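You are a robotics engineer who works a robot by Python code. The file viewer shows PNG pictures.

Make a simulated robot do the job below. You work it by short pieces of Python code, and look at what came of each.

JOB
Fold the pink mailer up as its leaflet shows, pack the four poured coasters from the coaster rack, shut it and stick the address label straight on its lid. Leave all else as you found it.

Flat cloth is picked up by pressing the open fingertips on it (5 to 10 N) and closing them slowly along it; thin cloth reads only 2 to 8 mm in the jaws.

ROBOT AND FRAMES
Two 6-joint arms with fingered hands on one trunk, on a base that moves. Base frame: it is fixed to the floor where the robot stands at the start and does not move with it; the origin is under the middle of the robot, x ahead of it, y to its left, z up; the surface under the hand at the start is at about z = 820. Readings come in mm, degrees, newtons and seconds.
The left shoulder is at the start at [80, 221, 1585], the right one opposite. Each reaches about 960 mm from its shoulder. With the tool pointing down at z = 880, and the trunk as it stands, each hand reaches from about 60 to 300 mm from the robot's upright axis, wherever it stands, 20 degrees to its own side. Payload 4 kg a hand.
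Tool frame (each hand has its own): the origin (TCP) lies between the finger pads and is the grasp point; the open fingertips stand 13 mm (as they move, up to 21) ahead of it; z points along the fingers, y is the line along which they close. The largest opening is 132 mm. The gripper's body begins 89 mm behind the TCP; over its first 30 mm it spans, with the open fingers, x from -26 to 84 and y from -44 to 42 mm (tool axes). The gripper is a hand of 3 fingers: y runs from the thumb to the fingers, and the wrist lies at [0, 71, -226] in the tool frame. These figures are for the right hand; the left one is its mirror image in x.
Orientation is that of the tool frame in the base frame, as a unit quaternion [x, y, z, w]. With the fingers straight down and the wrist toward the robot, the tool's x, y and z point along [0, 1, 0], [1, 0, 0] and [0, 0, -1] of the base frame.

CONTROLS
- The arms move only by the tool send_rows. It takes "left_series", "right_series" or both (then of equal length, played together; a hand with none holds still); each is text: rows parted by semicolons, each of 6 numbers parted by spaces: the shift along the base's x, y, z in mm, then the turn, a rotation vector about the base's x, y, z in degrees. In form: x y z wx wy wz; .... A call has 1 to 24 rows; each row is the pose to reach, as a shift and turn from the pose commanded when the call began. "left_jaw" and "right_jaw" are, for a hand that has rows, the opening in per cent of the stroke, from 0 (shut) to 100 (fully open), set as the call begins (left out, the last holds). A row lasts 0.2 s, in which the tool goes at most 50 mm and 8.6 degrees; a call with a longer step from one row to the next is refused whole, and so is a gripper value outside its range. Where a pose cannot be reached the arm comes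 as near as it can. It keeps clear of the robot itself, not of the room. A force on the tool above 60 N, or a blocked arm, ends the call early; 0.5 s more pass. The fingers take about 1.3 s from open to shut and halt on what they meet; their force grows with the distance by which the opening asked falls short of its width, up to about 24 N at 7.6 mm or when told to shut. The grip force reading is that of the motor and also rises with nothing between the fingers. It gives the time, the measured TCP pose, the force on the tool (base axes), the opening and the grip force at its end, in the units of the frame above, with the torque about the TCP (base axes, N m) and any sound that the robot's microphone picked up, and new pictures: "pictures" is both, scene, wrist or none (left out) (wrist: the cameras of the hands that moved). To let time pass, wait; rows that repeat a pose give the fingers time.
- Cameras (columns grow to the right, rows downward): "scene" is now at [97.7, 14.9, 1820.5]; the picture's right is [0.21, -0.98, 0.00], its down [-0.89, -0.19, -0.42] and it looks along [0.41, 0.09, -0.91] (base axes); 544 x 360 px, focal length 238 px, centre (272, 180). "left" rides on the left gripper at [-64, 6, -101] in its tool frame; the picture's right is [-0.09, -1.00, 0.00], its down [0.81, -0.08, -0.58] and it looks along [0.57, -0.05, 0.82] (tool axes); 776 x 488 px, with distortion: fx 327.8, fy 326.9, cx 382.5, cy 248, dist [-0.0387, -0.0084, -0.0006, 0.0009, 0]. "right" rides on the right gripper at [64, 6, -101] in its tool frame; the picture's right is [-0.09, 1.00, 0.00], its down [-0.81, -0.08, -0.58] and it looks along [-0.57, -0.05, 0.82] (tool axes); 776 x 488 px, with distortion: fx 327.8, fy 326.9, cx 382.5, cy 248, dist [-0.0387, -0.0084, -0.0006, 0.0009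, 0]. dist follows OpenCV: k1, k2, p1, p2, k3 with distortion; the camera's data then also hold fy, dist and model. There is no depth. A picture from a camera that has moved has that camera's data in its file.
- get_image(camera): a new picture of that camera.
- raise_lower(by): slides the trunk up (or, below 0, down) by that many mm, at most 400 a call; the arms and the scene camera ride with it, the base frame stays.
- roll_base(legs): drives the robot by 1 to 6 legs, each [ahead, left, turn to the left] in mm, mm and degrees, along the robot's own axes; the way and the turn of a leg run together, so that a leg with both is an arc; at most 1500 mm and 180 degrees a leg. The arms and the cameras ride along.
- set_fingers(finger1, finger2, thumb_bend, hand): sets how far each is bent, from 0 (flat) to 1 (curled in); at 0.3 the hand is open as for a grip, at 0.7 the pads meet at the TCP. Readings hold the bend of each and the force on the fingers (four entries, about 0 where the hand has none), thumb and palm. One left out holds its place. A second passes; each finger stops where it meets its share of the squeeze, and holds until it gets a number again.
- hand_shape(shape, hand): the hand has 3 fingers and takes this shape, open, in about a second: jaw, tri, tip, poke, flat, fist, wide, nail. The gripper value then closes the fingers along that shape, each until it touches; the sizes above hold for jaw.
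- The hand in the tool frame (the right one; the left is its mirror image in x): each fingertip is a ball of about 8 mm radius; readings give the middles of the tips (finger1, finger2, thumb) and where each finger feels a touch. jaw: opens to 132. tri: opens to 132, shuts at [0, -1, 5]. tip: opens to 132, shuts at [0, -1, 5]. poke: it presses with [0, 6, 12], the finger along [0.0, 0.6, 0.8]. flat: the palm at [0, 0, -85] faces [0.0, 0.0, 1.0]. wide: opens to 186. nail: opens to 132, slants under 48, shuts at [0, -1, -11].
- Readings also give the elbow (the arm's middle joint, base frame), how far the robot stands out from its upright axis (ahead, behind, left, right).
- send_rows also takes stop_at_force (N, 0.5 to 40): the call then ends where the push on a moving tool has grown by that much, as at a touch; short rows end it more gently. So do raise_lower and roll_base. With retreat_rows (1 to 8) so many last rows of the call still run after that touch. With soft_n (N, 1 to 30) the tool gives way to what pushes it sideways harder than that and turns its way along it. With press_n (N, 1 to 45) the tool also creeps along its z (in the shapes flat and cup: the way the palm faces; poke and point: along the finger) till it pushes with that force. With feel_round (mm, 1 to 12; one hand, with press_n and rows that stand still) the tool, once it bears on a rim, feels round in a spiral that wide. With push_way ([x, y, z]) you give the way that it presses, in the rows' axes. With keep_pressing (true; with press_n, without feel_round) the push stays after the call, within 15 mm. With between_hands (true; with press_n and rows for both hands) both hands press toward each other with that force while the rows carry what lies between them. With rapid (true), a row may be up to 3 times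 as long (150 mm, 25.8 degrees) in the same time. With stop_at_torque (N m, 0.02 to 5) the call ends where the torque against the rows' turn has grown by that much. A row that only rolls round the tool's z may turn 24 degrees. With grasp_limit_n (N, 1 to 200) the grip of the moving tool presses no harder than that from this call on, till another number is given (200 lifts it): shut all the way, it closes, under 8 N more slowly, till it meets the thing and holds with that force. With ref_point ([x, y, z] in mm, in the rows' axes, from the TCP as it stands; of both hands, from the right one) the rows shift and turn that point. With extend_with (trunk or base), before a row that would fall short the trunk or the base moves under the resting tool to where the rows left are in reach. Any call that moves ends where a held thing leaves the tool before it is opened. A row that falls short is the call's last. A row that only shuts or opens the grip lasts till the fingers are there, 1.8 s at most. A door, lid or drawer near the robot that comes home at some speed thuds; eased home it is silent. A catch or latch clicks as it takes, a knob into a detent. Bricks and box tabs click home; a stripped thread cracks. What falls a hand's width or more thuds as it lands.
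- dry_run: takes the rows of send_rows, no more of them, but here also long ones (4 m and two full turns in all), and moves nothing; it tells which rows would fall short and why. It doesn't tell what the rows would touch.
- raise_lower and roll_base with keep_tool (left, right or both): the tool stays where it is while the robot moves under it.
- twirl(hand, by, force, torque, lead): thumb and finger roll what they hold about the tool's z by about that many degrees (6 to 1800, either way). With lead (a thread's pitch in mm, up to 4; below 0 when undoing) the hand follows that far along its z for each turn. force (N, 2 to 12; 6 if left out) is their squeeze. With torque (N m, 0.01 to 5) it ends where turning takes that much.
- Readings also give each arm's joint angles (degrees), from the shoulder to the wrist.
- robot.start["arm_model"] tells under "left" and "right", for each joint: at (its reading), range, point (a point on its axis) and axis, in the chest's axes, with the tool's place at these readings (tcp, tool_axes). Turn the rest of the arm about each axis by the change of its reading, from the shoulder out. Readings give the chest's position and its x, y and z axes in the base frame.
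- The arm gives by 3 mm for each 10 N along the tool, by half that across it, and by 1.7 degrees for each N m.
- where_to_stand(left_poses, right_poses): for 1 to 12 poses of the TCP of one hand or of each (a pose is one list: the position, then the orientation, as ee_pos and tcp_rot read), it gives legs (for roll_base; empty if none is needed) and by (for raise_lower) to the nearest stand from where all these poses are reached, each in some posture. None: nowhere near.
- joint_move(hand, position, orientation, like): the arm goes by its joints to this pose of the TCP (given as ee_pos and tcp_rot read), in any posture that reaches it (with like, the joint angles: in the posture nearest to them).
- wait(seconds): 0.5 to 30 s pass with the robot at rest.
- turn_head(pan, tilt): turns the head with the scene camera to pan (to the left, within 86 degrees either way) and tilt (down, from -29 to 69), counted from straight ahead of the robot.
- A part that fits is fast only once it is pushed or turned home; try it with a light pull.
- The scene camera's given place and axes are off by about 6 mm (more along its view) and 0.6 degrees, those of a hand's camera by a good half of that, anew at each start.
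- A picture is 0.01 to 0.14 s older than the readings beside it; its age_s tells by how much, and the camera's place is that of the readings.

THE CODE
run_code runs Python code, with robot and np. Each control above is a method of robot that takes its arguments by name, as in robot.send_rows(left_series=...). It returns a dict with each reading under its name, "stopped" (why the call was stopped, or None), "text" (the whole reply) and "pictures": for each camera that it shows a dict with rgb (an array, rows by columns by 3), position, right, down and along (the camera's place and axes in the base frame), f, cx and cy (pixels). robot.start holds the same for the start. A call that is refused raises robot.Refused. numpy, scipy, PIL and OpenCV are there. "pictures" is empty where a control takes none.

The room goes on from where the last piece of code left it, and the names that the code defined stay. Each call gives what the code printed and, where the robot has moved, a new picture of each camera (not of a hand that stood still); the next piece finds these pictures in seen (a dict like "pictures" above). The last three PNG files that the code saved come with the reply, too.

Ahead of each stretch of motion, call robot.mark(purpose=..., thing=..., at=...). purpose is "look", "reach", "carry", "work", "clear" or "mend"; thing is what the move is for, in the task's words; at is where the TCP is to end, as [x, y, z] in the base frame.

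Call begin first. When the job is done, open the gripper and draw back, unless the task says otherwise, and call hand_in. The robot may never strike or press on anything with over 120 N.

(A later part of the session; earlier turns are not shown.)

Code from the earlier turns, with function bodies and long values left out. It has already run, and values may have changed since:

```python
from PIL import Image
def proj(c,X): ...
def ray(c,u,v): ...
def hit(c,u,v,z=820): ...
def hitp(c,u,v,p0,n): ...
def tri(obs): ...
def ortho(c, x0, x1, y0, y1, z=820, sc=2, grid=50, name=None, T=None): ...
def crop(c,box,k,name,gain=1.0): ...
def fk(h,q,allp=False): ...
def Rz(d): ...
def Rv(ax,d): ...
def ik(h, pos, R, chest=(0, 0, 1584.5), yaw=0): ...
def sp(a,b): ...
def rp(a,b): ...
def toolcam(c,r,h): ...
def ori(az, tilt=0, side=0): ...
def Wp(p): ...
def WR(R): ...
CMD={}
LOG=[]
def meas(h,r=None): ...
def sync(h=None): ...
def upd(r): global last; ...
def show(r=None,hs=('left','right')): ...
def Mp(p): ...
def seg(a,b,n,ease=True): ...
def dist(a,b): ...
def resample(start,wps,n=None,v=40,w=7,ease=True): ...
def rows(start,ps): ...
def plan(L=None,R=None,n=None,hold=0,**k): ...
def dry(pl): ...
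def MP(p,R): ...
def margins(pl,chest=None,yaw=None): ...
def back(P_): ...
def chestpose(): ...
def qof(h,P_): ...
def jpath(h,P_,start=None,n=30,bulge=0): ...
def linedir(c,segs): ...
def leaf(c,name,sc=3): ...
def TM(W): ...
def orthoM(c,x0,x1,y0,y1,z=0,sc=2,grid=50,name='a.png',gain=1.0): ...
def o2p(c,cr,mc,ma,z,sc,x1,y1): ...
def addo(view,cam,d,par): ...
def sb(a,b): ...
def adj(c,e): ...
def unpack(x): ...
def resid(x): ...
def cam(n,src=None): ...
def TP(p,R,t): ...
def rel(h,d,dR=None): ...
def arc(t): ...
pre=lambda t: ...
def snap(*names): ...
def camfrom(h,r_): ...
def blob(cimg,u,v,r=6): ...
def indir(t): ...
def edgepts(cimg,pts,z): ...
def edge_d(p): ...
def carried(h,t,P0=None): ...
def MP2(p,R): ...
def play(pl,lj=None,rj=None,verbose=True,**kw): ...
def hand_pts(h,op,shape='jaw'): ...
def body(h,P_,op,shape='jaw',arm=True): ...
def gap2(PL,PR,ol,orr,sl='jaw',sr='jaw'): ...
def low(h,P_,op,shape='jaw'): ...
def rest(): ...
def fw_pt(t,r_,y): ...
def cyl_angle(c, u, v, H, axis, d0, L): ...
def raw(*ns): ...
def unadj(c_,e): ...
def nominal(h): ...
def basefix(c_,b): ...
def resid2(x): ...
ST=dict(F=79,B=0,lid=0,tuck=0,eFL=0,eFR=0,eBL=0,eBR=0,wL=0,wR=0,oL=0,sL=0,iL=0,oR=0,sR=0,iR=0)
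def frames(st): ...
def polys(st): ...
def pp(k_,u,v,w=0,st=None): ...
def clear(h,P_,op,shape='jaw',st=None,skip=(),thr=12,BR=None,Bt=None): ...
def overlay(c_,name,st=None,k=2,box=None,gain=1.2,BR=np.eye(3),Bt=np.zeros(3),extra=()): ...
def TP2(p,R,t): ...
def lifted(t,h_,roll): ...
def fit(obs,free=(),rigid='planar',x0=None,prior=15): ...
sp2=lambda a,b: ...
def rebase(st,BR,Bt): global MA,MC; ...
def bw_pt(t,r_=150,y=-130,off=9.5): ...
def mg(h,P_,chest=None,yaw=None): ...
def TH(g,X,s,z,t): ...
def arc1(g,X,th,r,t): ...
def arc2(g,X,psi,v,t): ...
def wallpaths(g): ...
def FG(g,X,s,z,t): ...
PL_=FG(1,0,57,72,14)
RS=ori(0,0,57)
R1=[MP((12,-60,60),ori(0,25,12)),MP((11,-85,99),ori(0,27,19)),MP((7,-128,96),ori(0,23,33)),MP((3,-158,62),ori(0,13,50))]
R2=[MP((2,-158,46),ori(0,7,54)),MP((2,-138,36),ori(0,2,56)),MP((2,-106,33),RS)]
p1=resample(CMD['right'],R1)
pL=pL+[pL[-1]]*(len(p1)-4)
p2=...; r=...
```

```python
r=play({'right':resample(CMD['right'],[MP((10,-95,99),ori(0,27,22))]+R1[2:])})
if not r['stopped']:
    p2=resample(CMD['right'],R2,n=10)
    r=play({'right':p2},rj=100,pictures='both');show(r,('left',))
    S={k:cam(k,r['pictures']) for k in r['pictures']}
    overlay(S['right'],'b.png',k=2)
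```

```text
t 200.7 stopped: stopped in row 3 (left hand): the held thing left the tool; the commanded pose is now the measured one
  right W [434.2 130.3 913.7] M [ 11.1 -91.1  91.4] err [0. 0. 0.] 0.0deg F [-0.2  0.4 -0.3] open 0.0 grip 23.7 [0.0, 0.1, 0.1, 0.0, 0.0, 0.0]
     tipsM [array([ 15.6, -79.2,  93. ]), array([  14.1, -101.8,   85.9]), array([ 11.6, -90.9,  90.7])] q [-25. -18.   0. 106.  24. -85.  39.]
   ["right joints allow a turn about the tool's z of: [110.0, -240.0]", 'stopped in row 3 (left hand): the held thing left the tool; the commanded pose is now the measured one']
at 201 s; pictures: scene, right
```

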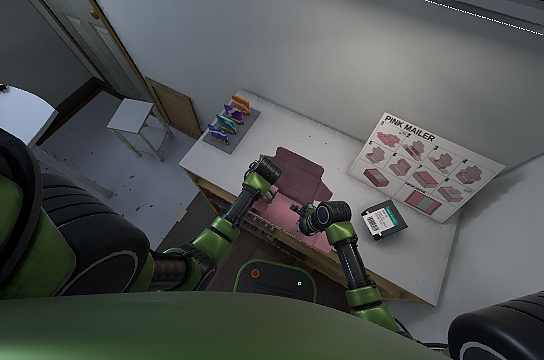

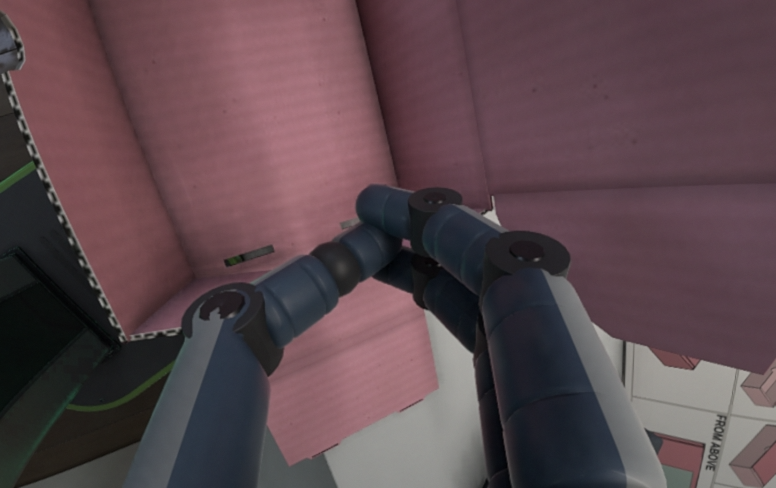

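```python
show(r,('left',));print(r.get('left_touch'),r['left_bend'])
S=snap('left');overlay(S['left'],'a.png',k=2)
for e in LOG[-6:]: print(e['clock'],e['left_grip_force'],e['left_finger forces'],e['left_opening'],e['left_bend'])
```

```text
t 200.7 stopped: stopped in row 3 (left hand): the held thing left the tool; the commanded pose is now the measured one
  left W [456.8 297.3 889.6] M [ 0.3 77.  67.3] err [-0.3 -0.2 -0.5] 0.2deg F [-0.3 -0.5  2. ] open 57.4 grip 0.9 [0.8, 0.0, 0.0, 0.1, 0.1, 0.1]
     tipsM [array([-11.5,  54.8,  66.2]), array([12.3, 55.4, 68.5]), array([  0. , 124.8,  51.6])] q [-19.  -4.   0.  92. -26. -89. -87.]
   ["right joints allow a turn about the tool's z of: [110.0, -240.0]", 'stopped in row 3 (left hand): the held thing left the tool; the commanded pose is now the measured one']
[[-9.6, 19.5, 14.6], None, None] [0.62, 0.62, 0.45]
193.8 0.1 [0.1, 2.1, 0.0, 0.0, 6.8, 0.0] 23.8 [0.63, 0.62, 0.63]
195.2 0.0 [2.4, 0.3, 0.0, 0.0, 0.0, 0.1] 25.5 [0.63, 0.63, 0.62]
196.1 1.3 [2.9, 0.0, 0.0, 0.1, 0.0, 0.1] 56.2 [0.63, 0.63, 0.45]
198.2 11.5 [14.8, 8.6, 0.1, 0.0, 0.1, 0.1] 57.6 [0.62, 0.62, 0.45]
199.6 0.6 [2.2, 0.0, 0.0, 0.1, 0.1, 0.0] 57.3 [0.62, 0.62, 0.46]
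200.7 0.9 [0.8, 0.0, 0.0, 0.1, 0.1, 0.1] 57.4 [0.62, 0.62, 0.45]
at 201 s; pictures: a.png
```

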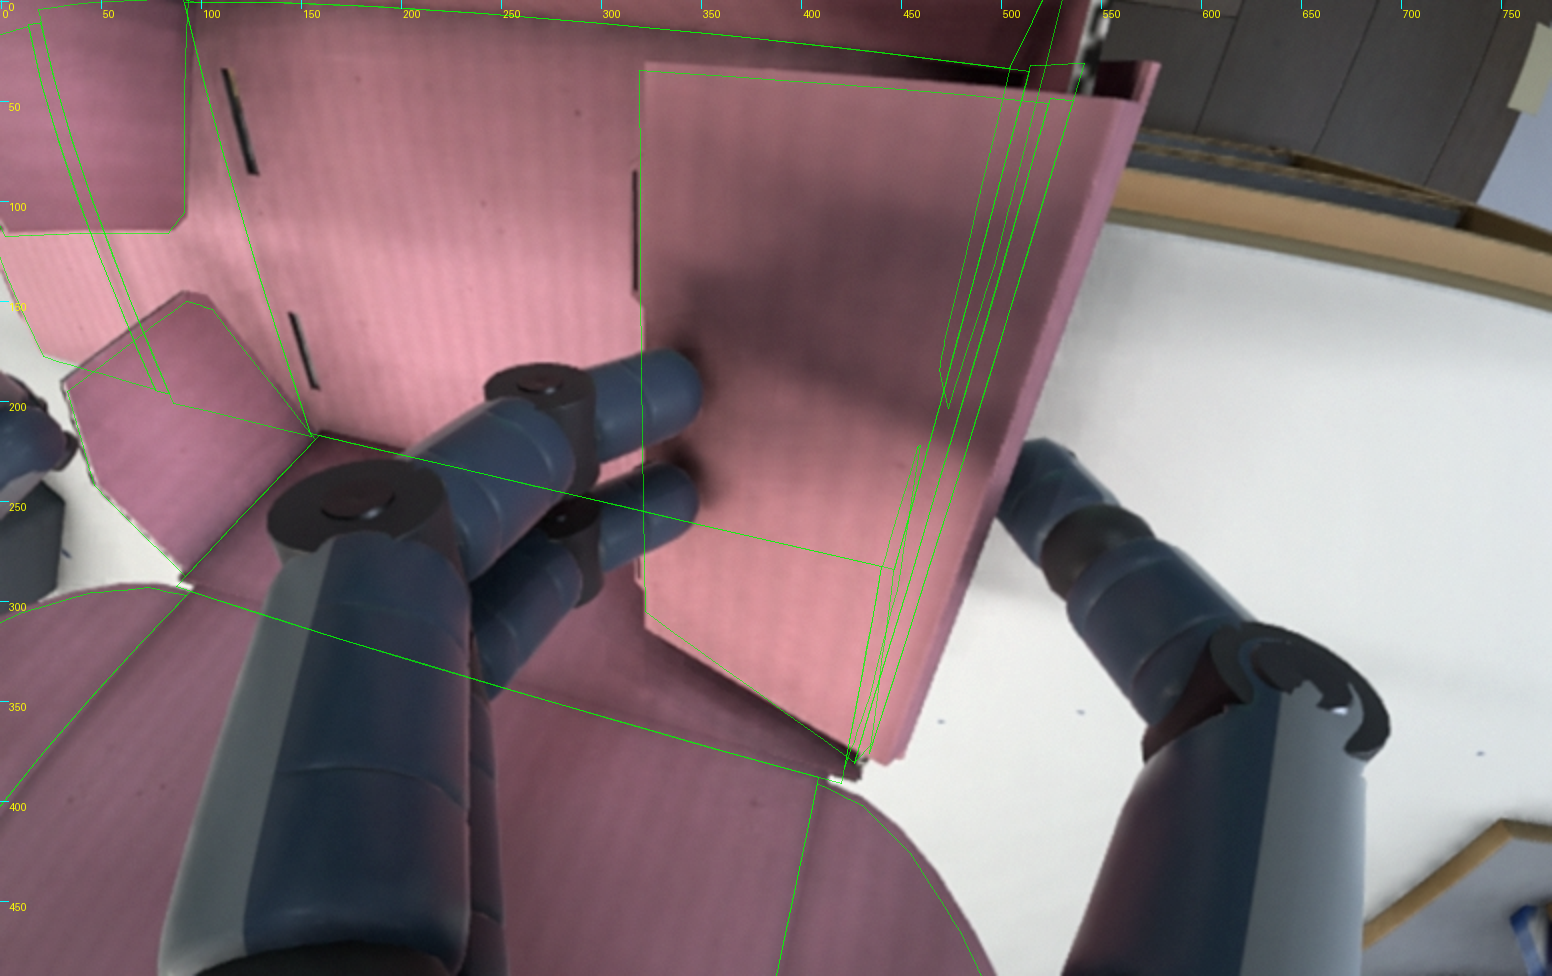

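```python
def go(pl,tries=3,**kw):
    # play; after a 'held thing left' stop with nothing really held, resume the rest of the rows
    for k in range(tries):
        r=play(pl,**kw)
        s=r['stopped']
        if not s or 'held thing left' not in s: return r
        sync()
        n=len(next(iter(pl.values())))
        d=[sum(dist(CMD[h],p[i])[0]+5*dist(CMD[h],p[i])[1] for h,p in pl.items()) for i in range(n)]
        i=min(int(np.argmin(d))+1,n-1)
        pl={h:resample(CMD[h],[p[i]],n=max(1,int(np.ceil(max(max(dist(CMD[g],q[i])[0]/45,dist(CMD[g],q[i])[1]/8) for g,q in pl.items())))),ease=False)+p[i+1:] for h,p in pl.items()}
    return r
sync()
pR=resample(CMD['right'],[MP((9,-106,98),ori(0,26,26))]+R1[2:])
pL=resample(CMD['left'],[FG(1,0,53,61,14)],n=2);pL+= [pL[-1]]*(len(pR)-2)
r=go({'left':pL,'right':pR});print(r.get('left_touch'))
if not r['stopped']:
    p2=resample(CMD['right'],R2,n=10)
    r=go({'right':p2},rj=100,pictures='both');show(r,('left',))
    S={k:cam(k,r['pictures']) for k in r['pictures']}
    overlay(S['right'],'b.png',k=2)
```

```text
t 203.0 stopped: None
  left W [454.6 292.7 883. ] M [-0.9 72.1 60.7] err [-1.2 -1.3 -0.3] 0.2deg F [0.2 0.1 0.5] open 56.1 grip 1.1 [1.3, 0.1, 0.1, 0.0, 1.2, 0.0]
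     tipsM [array([-12. ,  49.3,  60.2]), array([11.1, 50.5, 61.9]), array([ -1.3, 117. ,  45.2])] q [-20.  -4.   0.  91. -26. -88. -86.]
  right W [410.5  65.6 883.6] M [   0.6 -159.2   61.3] err [-2.6 -0.7 -0.7] 0.7deg F [ 0.2 -1.  -0.7] open 0.0 grip 24.1 [0.0, 0.0, 0.1, 0.0, 0.1, 0.0]
     tipsM [array([   4.5, -149. ,   68.1]), array([   3.2, -165.2,   50.8]), array([   0.9, -158.6,   60.8])] q [  16.  -17.    0.   88.   46. -102.  -14.]
   ["left joints allow a turn about the tool's z of: [70.0, -50.0]", "right joints allow a turn about the tool's z of: [110.0, -160.0]"]
[[-10.8, 20.8, 15.0], None, [0.4, -40.8, 6.1]]
t 206.2 stopped: None
  right W [422.4 118.  856.3] M [   2.  -105.5   34. ] err [0.  0.5 1. ] 0.4deg F [-0.2  0.1  0.7] open 185.4 grip 0.1 [0.0, 0.1, 0.0, 0.0, 0.0, 0.0]
     tipsM [array([ 103.2, -109.7,   51. ]), array([ 103.3, -123.4,   31. ]), array([-101. , -117.5,   41.9])] q [   7.   -4.    0.   65.   51. -104.  -19.]
   ["right joints allow a turn about the tool's z of: [180.0, -150.0]"]
t 206.2 stopped: None
  left W [454.5 292.7 883. ] M [-1.  72.1 60.7] err [-1.3 -1.3 -0.3] 0.2deg F [0.1 0.9 0. ] open 56.1 grip 1.4 [1.1, 0.0, 0.0, 0.0, 1.1, 0.0]
     tipsM [array([-12.1,  49.3,  60.2]), array([11. , 50.5, 61.9]), array([ -1.4, 117. ,  45.2])] q [-20.  -4.   0.  91. -26. -88. -86.]
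   ["right joints allow a turn about the tool's z of: [180.0, -150.0]"]
at 206 s; pictures: scene, right, left, b.png
```

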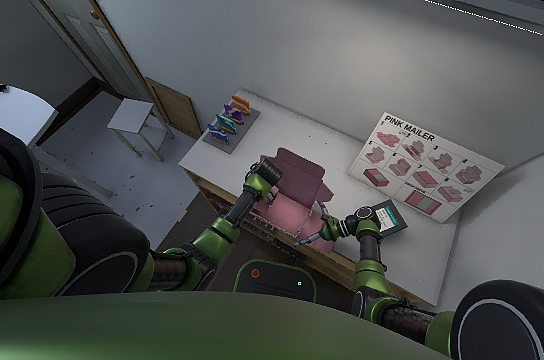

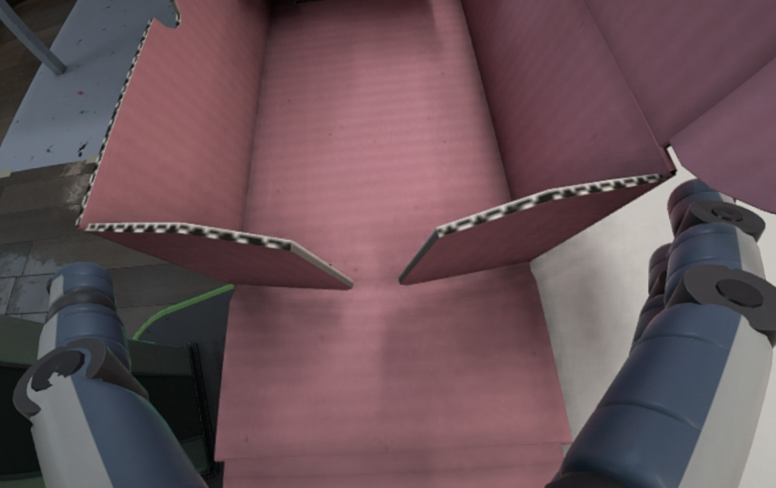

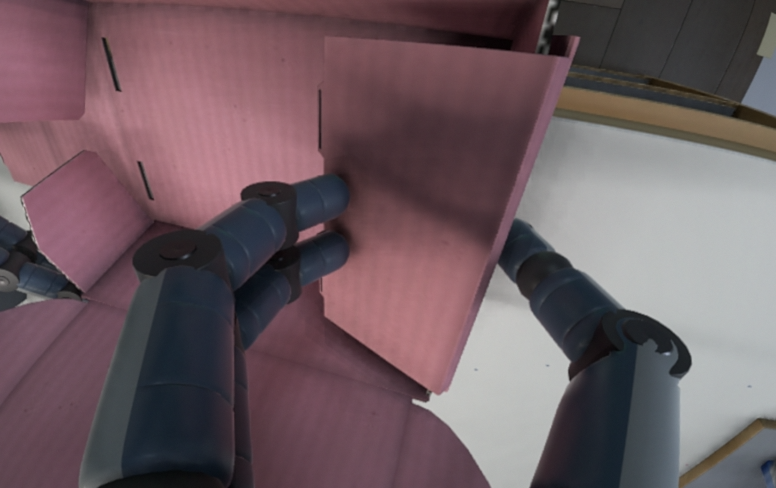

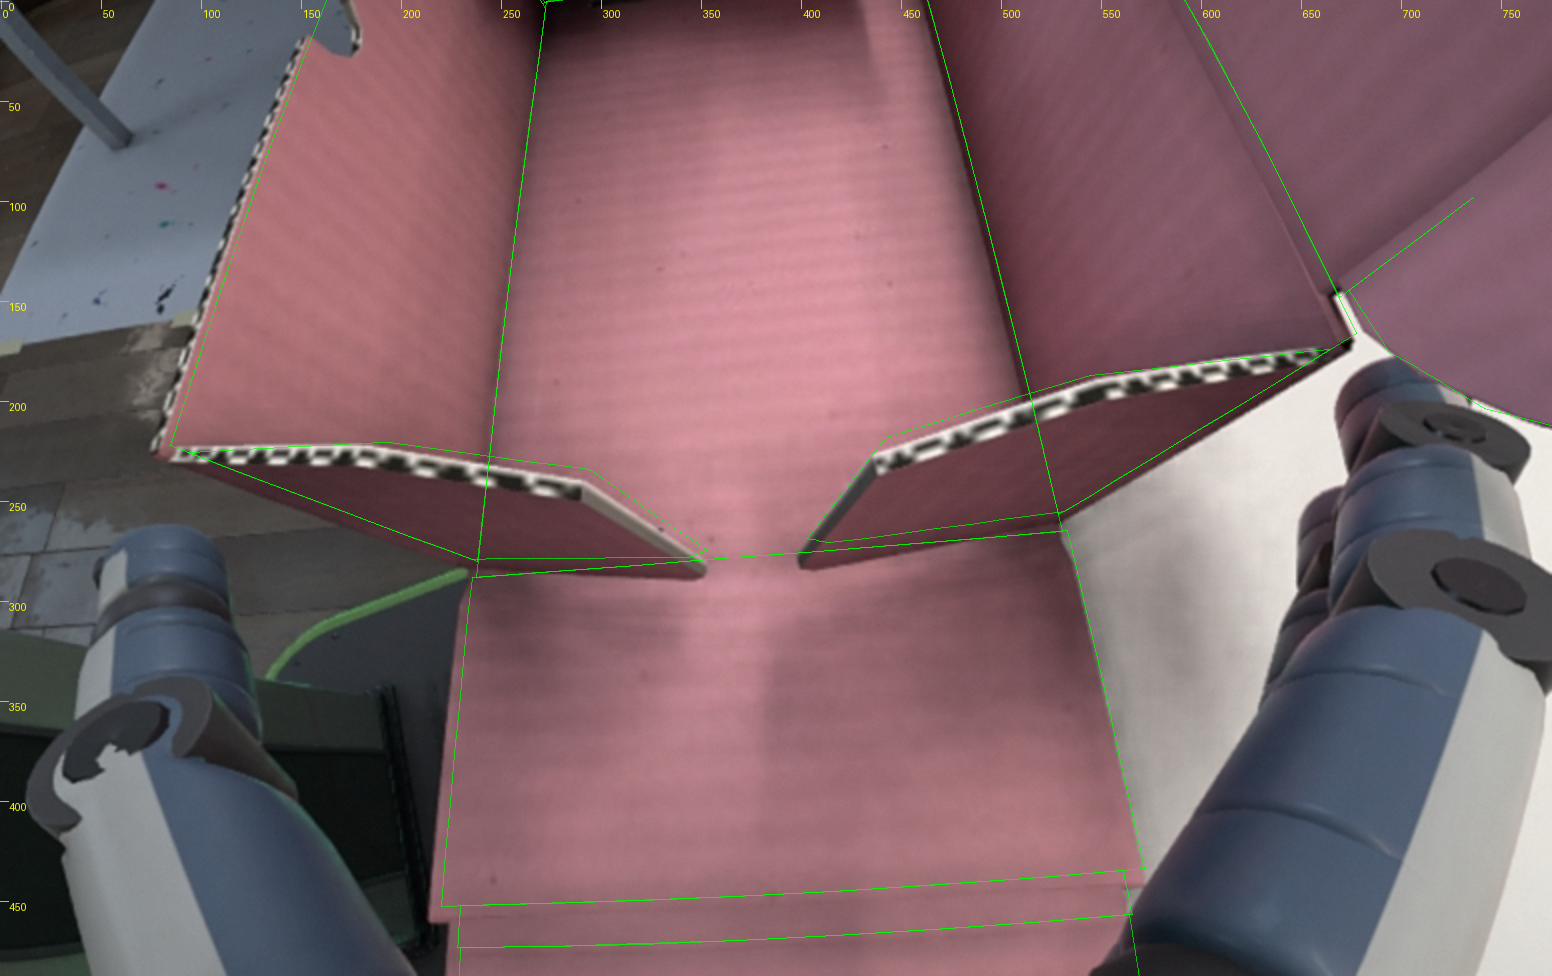

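```python
robot.mark(purpose='work',thing='pink mailer: hold the front and back walls upright',at=list(MP((0.5,-107,33),RS)[0]))
pl=plan(R=[MP((0.5,-107,33),RS)],n=2,hold=7)
r=go(pl,rj=78,grasp_limit_n=12,pictures='both');show(r,('left',));print(r.get('right_touch'))
S=snap('left','right')
overlay(S['right'],'a.png',k=2,st=dict(F=87,B=87),Bt=np.array([-1.5,-2.5,0]))
overlay(S['left'],'b.png',k=2,st=dict(F=87,B=87),Bt=np.array([-1.5,-2.5,0]))
```

```text
t 207.8 stopped: stopped in row 3 (left hand): the held thing left the tool; the commanded pose is now the measured one
  right W [419.6 116.9 856.8] M [  -0.6 -107.1   34.5] err [0. 0. 0.] 0.0deg F [-0.9 -1.8  2.8] open 133.8 grip 11.9 [0.8, 0.5, 0.0, 0.1, 2.0, 0.0]
     tipsM [array([  79.3, -101. ,   45.1]), array([  73.7, -110.2,   22.3]), array([ -76.6, -104.9,   32.4])] q [   7.   -4.    0.   65.   51. -104.  -20.]
   ["right joints allow a turn about the tool's z of: [180.0, -150.0]", 'stopped in row 3 (left hand): the held thing left the tool; the commanded pose is now the measured one']
t 209.6 stopped: None
  right W [420.7 116.7 853.2] M [   0.5 -107.1   30.9] err [ 0.  -0.1 -2.1] 0.1deg F [ 0.7 -2.   1. ] open 128.7 grip 0.8 [1.2, 1.0, 0.0, 0.0, 1.4, 0.0]
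     tipsM [array([ 76.4, -97.5,  38.8]), array([  70.7, -110.1,   17.8]), array([ -73.6, -103.2,   28.2])] q [   7.   -4.    0.   64.   50. -104.  -20.]
   ["right joints allow a turn about the tool's z of: [180.0, -150.0]"]
t 209.6 stopped: None
  left W [454.8 293.2 882.3] M [-0.8 72.6 60. ] err [ 0.4  0.6 -1. ] 0.2deg F [-0.5  3.1  1. ] open 55.5 grip 2.0 [0.9, 0.1, 0.1, 0.0, 3.3, 0.1]
     tipsM [array([-12.7,  50.4,  59.6]), array([11.2, 51. , 61.2]), array([ -1. , 118.2,  45.4])] q [-20.  -4.   0.  91. -26. -88. -86.]
   ["right joints allow a turn about the tool's z of: [180.0, -150.0]"]
[[12.2, 68.2, -2.6], [-7.4, 67.1, 10.0], [1.1, -67.6, 5.4]]
at 210 s; pictures: scene, right, a.png, b.png
```

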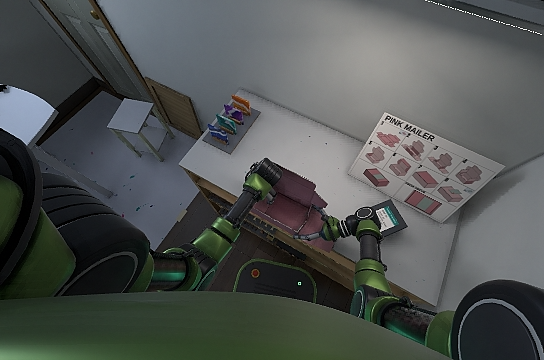

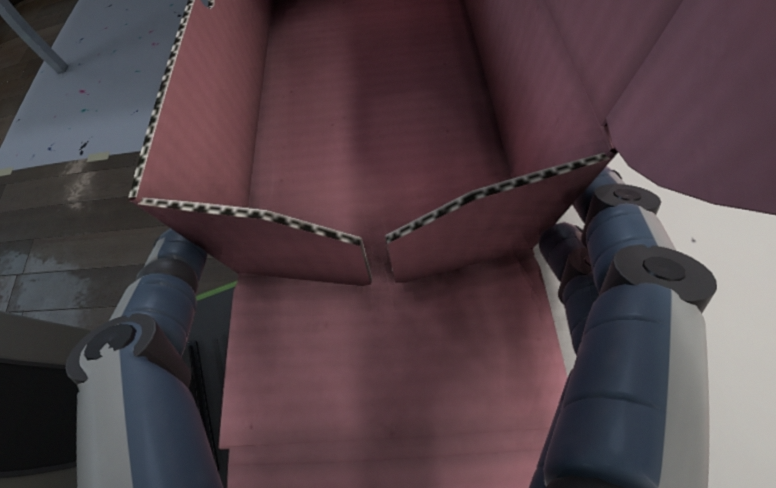

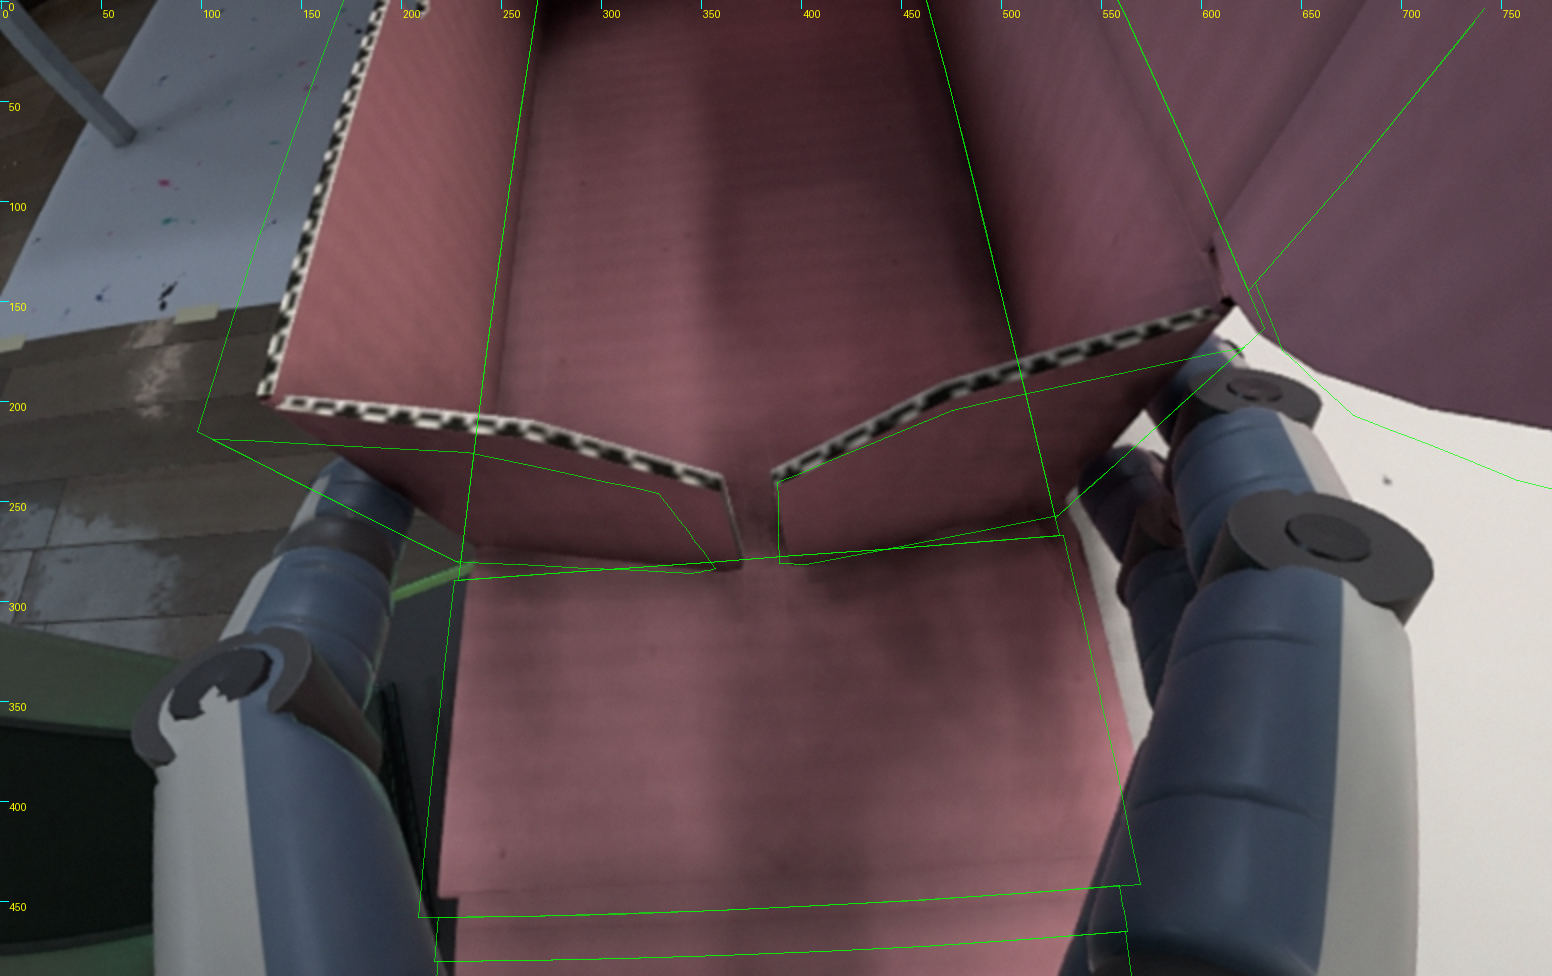

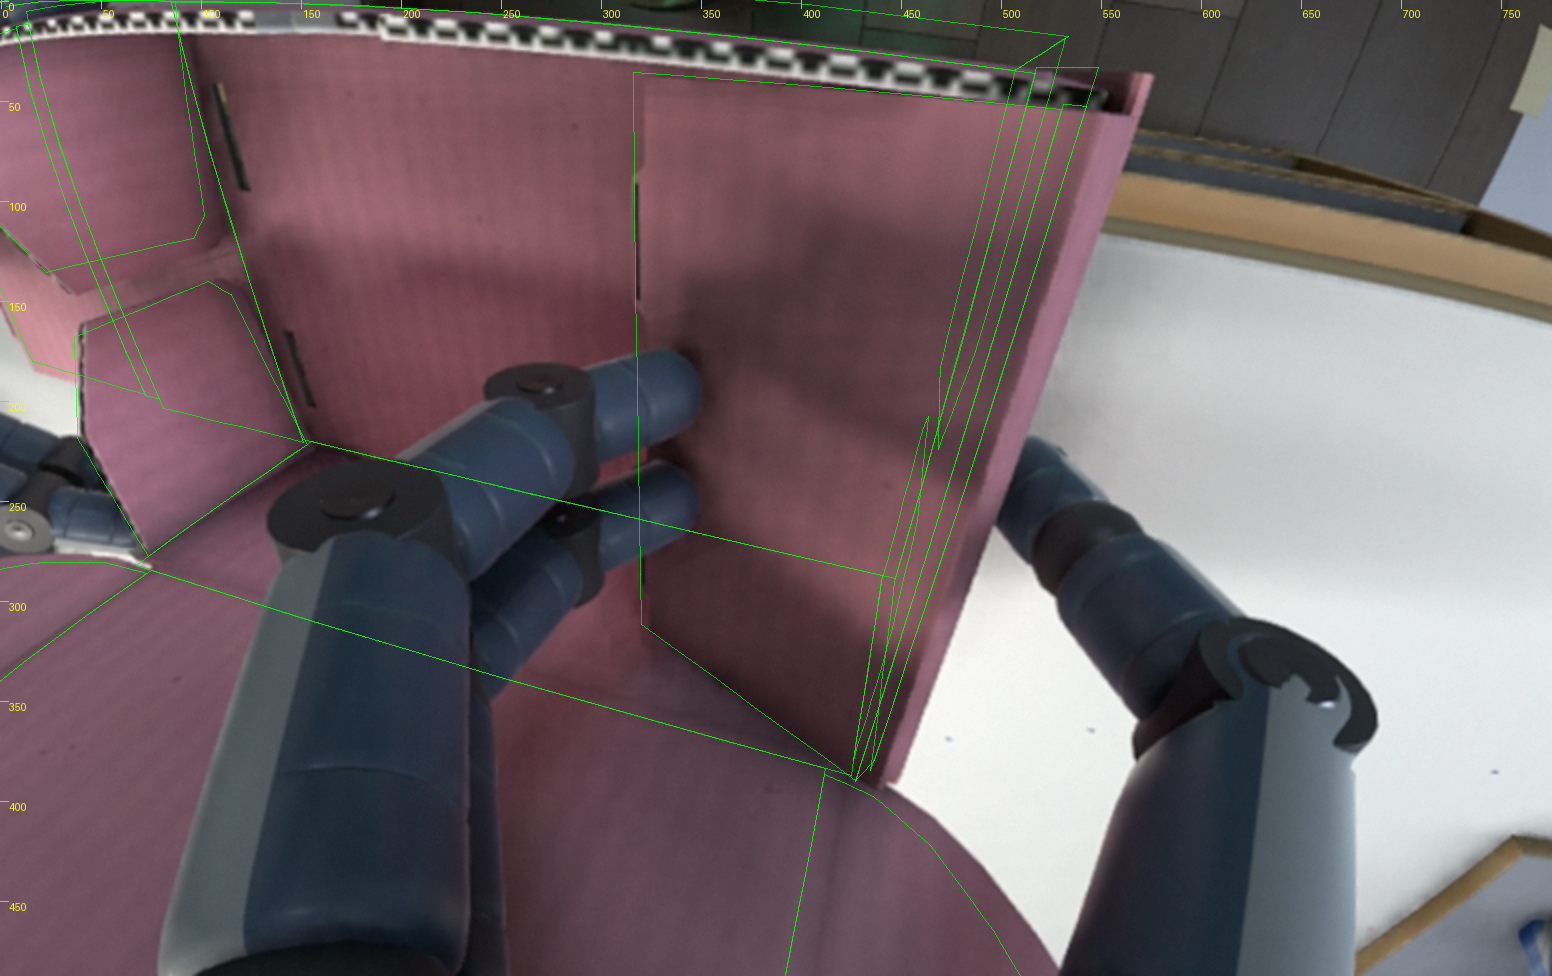

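```python
ST.update(F=90,B=88)
robot.mark(purpose='work',thing='pink mailer: fold the left inner wall down',at=list(FG(1,0,78.5,25,8)[0]))
pl=plan(L=[FG(1,0,54,46,11)],n=3)
r=go(pl,stop_at_force=10,pictures='wrist');print(r.get('left_touch'));show(r,('right',))
```

```text
t 211.1 stopped: stopped in row 3 (left hand): the held thing left the tool; the commanded pose is now the measured one
  left W [455.6 296.2 870.5] M [-0.6 75.7 48.2] err [0. 0. 0.] 0.0deg F [0.3 0.1 1.8] open 57.3 grip 0.6 [0.9, 0.1, 0.0, 0.0, 0.1, 0.0]
     tipsM [array([-12.6,  54.9,  46.1]), array([11.4, 54.1, 48.3]), array([ -1.2, 126. ,  34.5])] q [-22.  -4.   0.  88. -29. -87. -83.]
   ["left joints allow a turn about the tool's z of: [70.0, -60.0]", 'stopped in row 3 (left hand): the held thing left the tool; the commanded pose is now the measured one']
t 211.7 stopped: None
  left W [455.7 295.1 871.4] M [-0.3 74.7 49.1] err [-0.3  0.1  2. ] 0.3deg F [-0.3 -1.   1. ] open 56.8 grip 1.0 [1.0, 0.1, 0.0, 0.1, 0.0, 0.1]
     tipsM [array([-12.3,  53.9,  47. ]), array([11.7, 53. , 49.2]), array([ -0.9, 125. ,  35.4])] q [-22.  -4.   0.  88. -29. -87. -83.]
   ["left joints allow a turn about the tool's z of: [70.0, -60.0]"]
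[[-13.1, 16.2, 12.2], None, None]
t 211.7 stopped: None
  right W [420.3 116.7 853.1] M [   0.1 -107.2   30.8] err [-0.1  0.   0. ] 0.0deg F [ 0.5 -1.1  1.8] open 128.7 grip 0.6 [1.4, 0.8, 0.0, 0.1, 1.4, 0.0]
     tipsM [array([ 76. , -97.6,  38.7]), array([  70.4, -110.2,   17.7]), array([ -74. , -103.3,   28.1])] q [   7.   -4.    0.   64.   50. -104.  -20.]
   ["left joints allow a turn about the tool's z of: [70.0, -60.0]"]
at 212 s; pictures: scene, left
```

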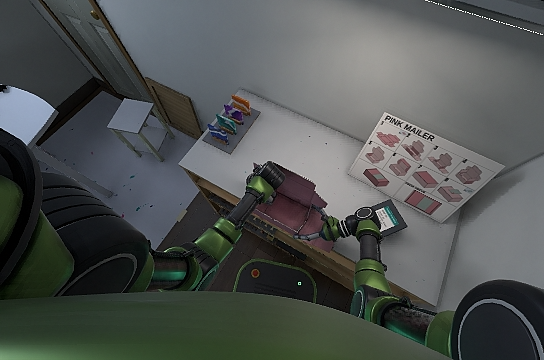

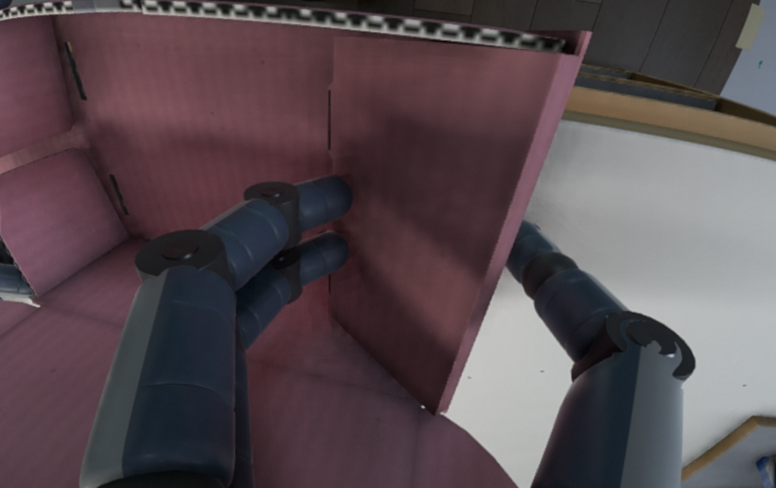

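```python
pl=plan(L=[FG(1,0,66,36,10),FG(1,0,79,26,8)],n=13)
r=go(pl,lj=13,grasp_limit_n=6,pictures='both');print(r.get('left_touch'));show(r,('right',))
S=snap('left','right')
overlay(S['left'],'b.png',k=2,st=dict(oL=88,sL=75,iL=90))
```

```text
t 214.8 stopped: None
  left W [461.2 318.7 851.6] M [ 0.4 98.9 29.3] err [ 0.3 -0.7  1.1] 0.3deg F [-0.   0.2  1.2] open 19.8 grip 0.6 [0.7, 0.5, 0.0, 0.1, 0.3, 0.0]
     tipsM [array([-11.5,  94. ,  25.4]), array([12.5, 93. , 25.1]), array([  0.7, 128.7,  20.7])] q [-20.  -3.   0.  84. -32. -83. -83.]
   ["left joints allow a turn about the tool's z of: [70.0, -70.0]"]
[[-11.0, -2.0, 5.4], [12.2, -1.9, 6.4], None]
t 214.8 stopped: None
  right W [420.3 116.6 853.4] M [   0.2 -107.3   31.1] err [-0.1 -0.1  0.3] 0.2deg F [ 0.2 -0.1 -0.6] open 140.4 grip 0.1 [0.0, 0.0, 0.0, 0.0, 0.0, 0.0]
     tipsM [array([ 79.7, -98.9,  39.3]), array([  79.3, -111.4,   19.5]), array([ -79.1, -105.5,   28.9])] q [   7.   -4.    0.   64.   50. -104.  -20.]
   ["left joints allow a turn about the tool's z of: [70.0, -70.0]"]
at 215 s; pictures: scene, right, left, b.png
```

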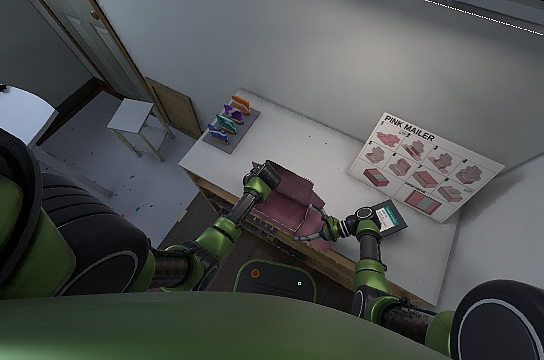

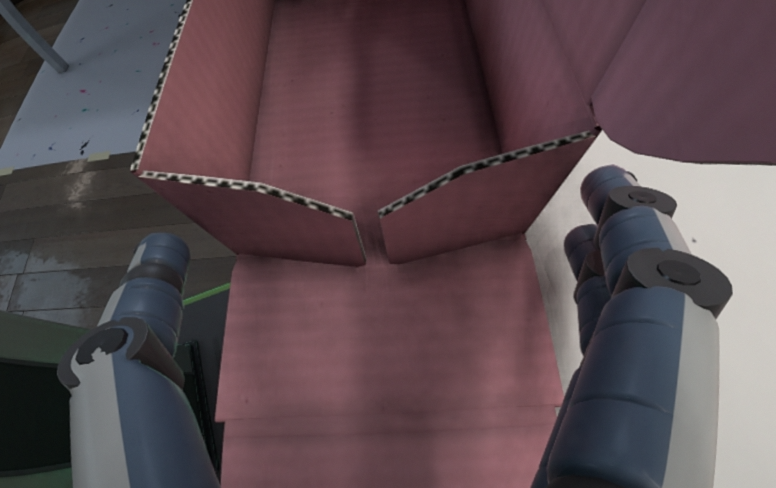

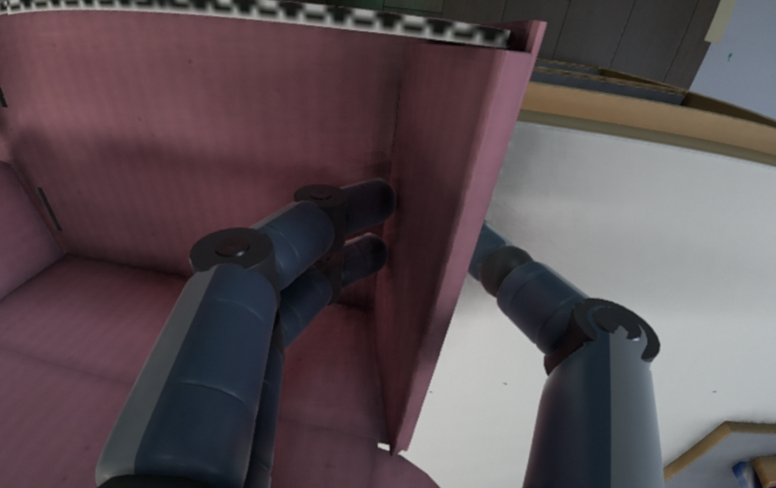

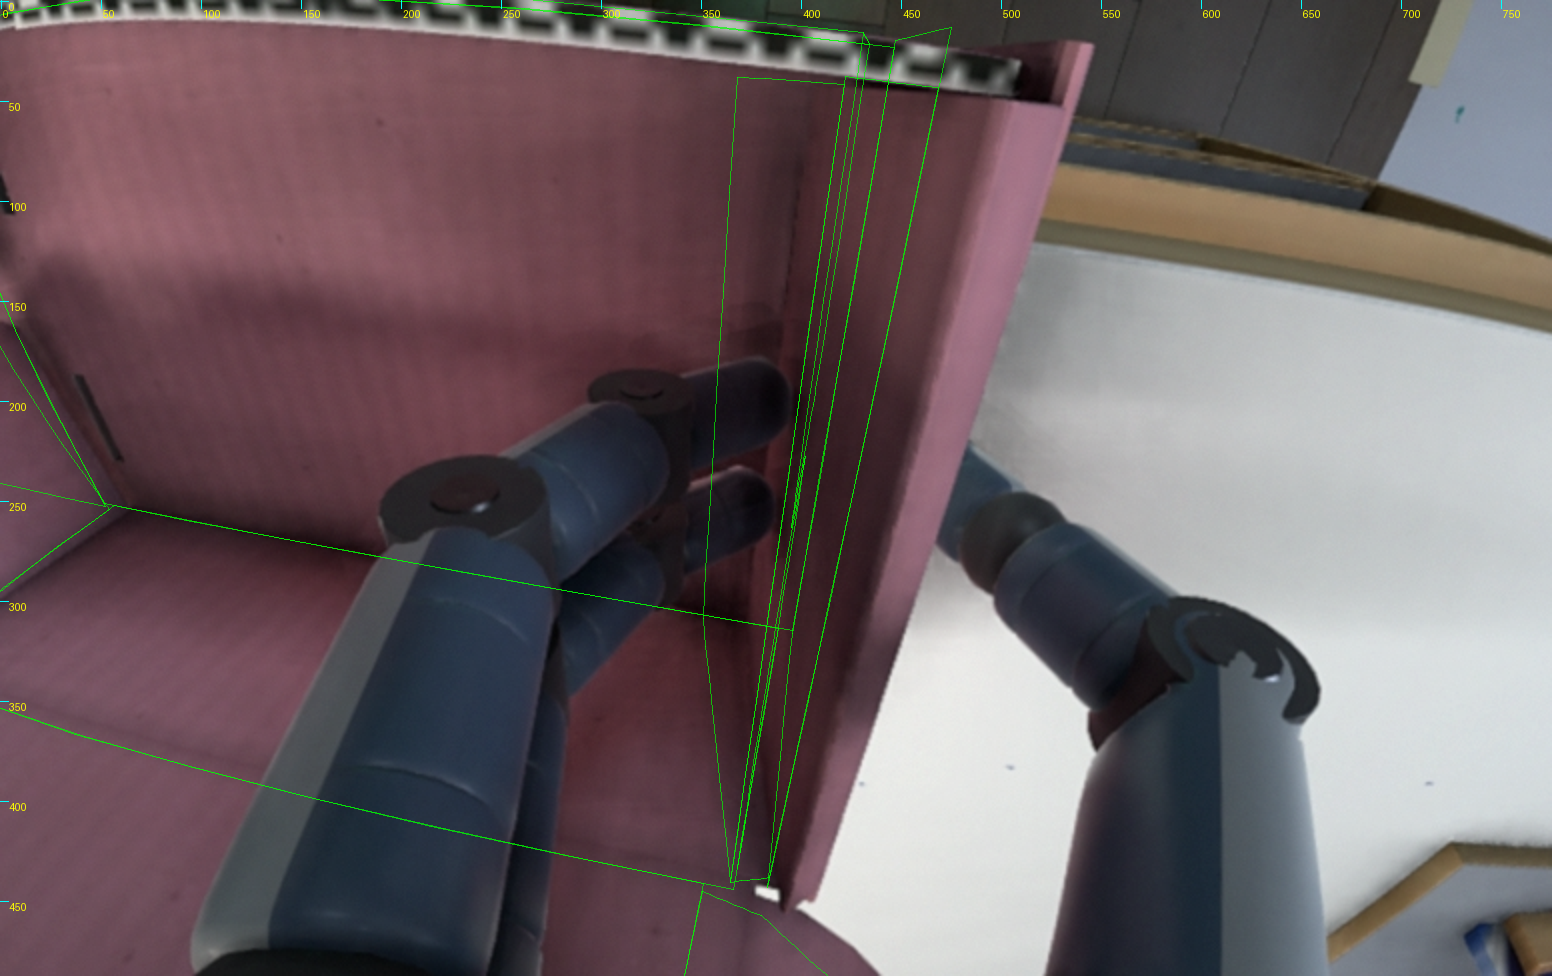

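```python
robot.mark(purpose='work',thing='pink mailer: click the left inner wall home',at=list(CMD['left'][0]))
pl=plan(L=[rel('left',(0,5,-4),Rv([1,0,0],4))],n=3,hold=5)
r=play(pl,lj=0,grasp_limit_n=14,pictures='both');print(r.get('left_touch'));show(r,('right',));print(r['left_fingertips'])
S=snap('left','right')
```

```text
t 217.1 stopped: None
  left W [461.8 324.3 845.8] M [ -0.1 104.5  23.5] err [-0.1  0.  -0.7] 0.5deg F [-0.5  0.7  1.5] open 11.6 grip 14.3 [5.1, 4.8, 0.0, 0.1, 10.2, 0.0]
     tipsM [array([-12.3, 107.3,  19.5]), array([ 11.5, 105.3,  19.2]), array([ -0.3, 127.3,  19.4])] q [-21.  -2.   0.  82. -36. -83. -81.]
   ["left joints allow a turn about the tool's z of: [70.0, -80.0]"]
[[-11.6, -8.2, 4.0], [11.8, -7.8, 2.8], [0.2, -17.4, 2.7]]
t 217.1 stopped: None
  right W [420.3 116.7 853.4] M [   0.1 -107.2   31.1] err [-0.1  0.   0.3] 0.2deg F [-0.8  0.5  0.1] open 144.9 grip 0.0 [0.0, 0.1, 0.0, 0.0, 0.0, 0.1]
     tipsM [array([  80.6, -100.2,   41.2]), array([  80.5, -111.2,   20.1]), array([ -80.6, -105.9,   30.6])] q [   7.   -4.    0.   65.   50. -104.  -20.]
   ["left joints allow a turn about the tool's z of: [70.0, -80.0]"]
[[-12.2, -3.1, 3.7], [11.5, -1.1, 4.3], [-0.2, -23.0, 2.4]]
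at 217 s; pictures: scene, left
```

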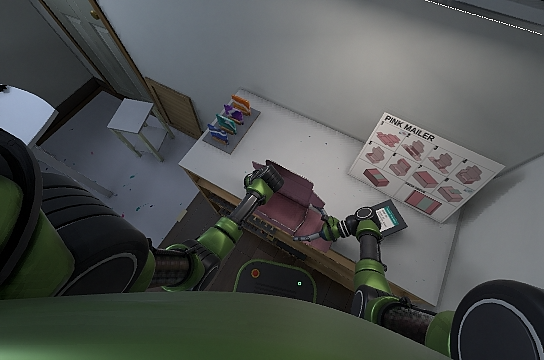

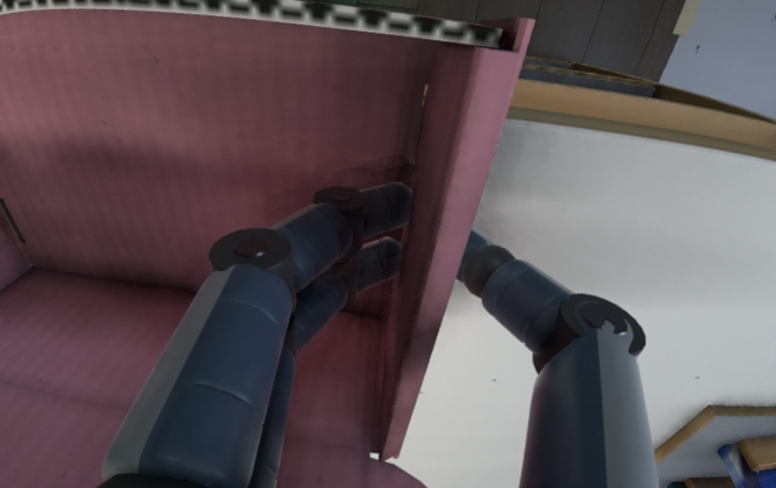

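```python
print(r['text'])
for e in LOG[-8:]:
    print(e['clock'],[l for l in e['text'].split('\n') if 'click' in l or 'sound' in l or 'heard' in l or 'micro' in l])
crop(S['left'],(360,30,480,200),6,'a.png',2.0)
crop(S['left'],(330,220,480,480),4,'b.png',2.0)
overlay(S['right'],'c.png',k=2,Bt=np.array([0,10,0]),st=dict(oL=90,sL=90,iL=90))
```

```text
clock: 217.1
left_ee_pos: [461.8, 324.3, 845.8]
left_tcp_rot: [0.995, -0.098, -0.001, 0.038]
left_force: [-0.3, 0.8, 1.5]
left_mean force: [0.69, -0.15, 1.18]
left_moment: [0.03, -0.01, -0.03]
left_opening: 11.6
left_grip_force: 14.3
left_shape: wide
left_bend: [0.74, 0.74, 0.6]
left_finger forces: [5.1, 4.8, 0.0, 0.1, 10.2, 0.0]
left_fingertips: [[-12.2, -3.1, 3.7], [11.5, -1.1, 4.3], [-0.2, -23.0, 2.4]]
left_touch: [[-11.6, -8.2, 4.0], [11.8, -7.8, 2.8], [0.2, -17.4, 2.7]]
left_joint angles: [-21.2, -2.5, 0.0, 81.7, -35.9, -83.3, -80.6]
left_elbow: [132.0, 357.5, 1177.4]
right_ee_pos: [420.3, 116.7, 853.4]
right_tcp_rot: [0.679, 0.557, 0.37, -0.302]
right_force: [-0.7, 0.7, 0.1]
right_mean force: [0.04, 0.21, -0.08]
right_moment: [-0.01, 0.02, -0.01]
right_opening: 144.9
right_grip_force: 0.0
right_shape: wide
right_bend: [0.24, 0.25, 0.31]
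right_finger forces: [0.0, 0.1, 0.0, 0.0, 0.0, 0.1]
right_fingertips: [[12.1, 80.5, 0.5], [-11.6, 80.3, 2.7], [0.5, -80.7, 1.3]]
right_joint angles: [7.3, -3.9, 0.0, 64.6, 50.4, -104.2, -19.9]
right_elbow: [171.2, -75.0, 1179.8]
left joints allow a turn about the tool's z of: [70.0, -80.0]
trunk travel left (down, up): [-808.0, 32.0]
robot x, y, heading: [58.9, 134.3, 6.1]
stands out: [473.0, 290.0, 313.0, 316.0]
chest position: [58.2, 134.1, 1555.6]
chest axes: [[0.9942, 0.1075, -0.0015], [-0.1075, 0.9942, 0.0002], [0.0015, 0.0, 1.0]]
head pan, tilt: [12.3, 64.9]
203.0 []
206.2 []
207.8 []
209.6 []
211.1 []
211.7 []
214.8 []
217.1 []
at 217 s; pictures: a.png, b.png, c.png
```

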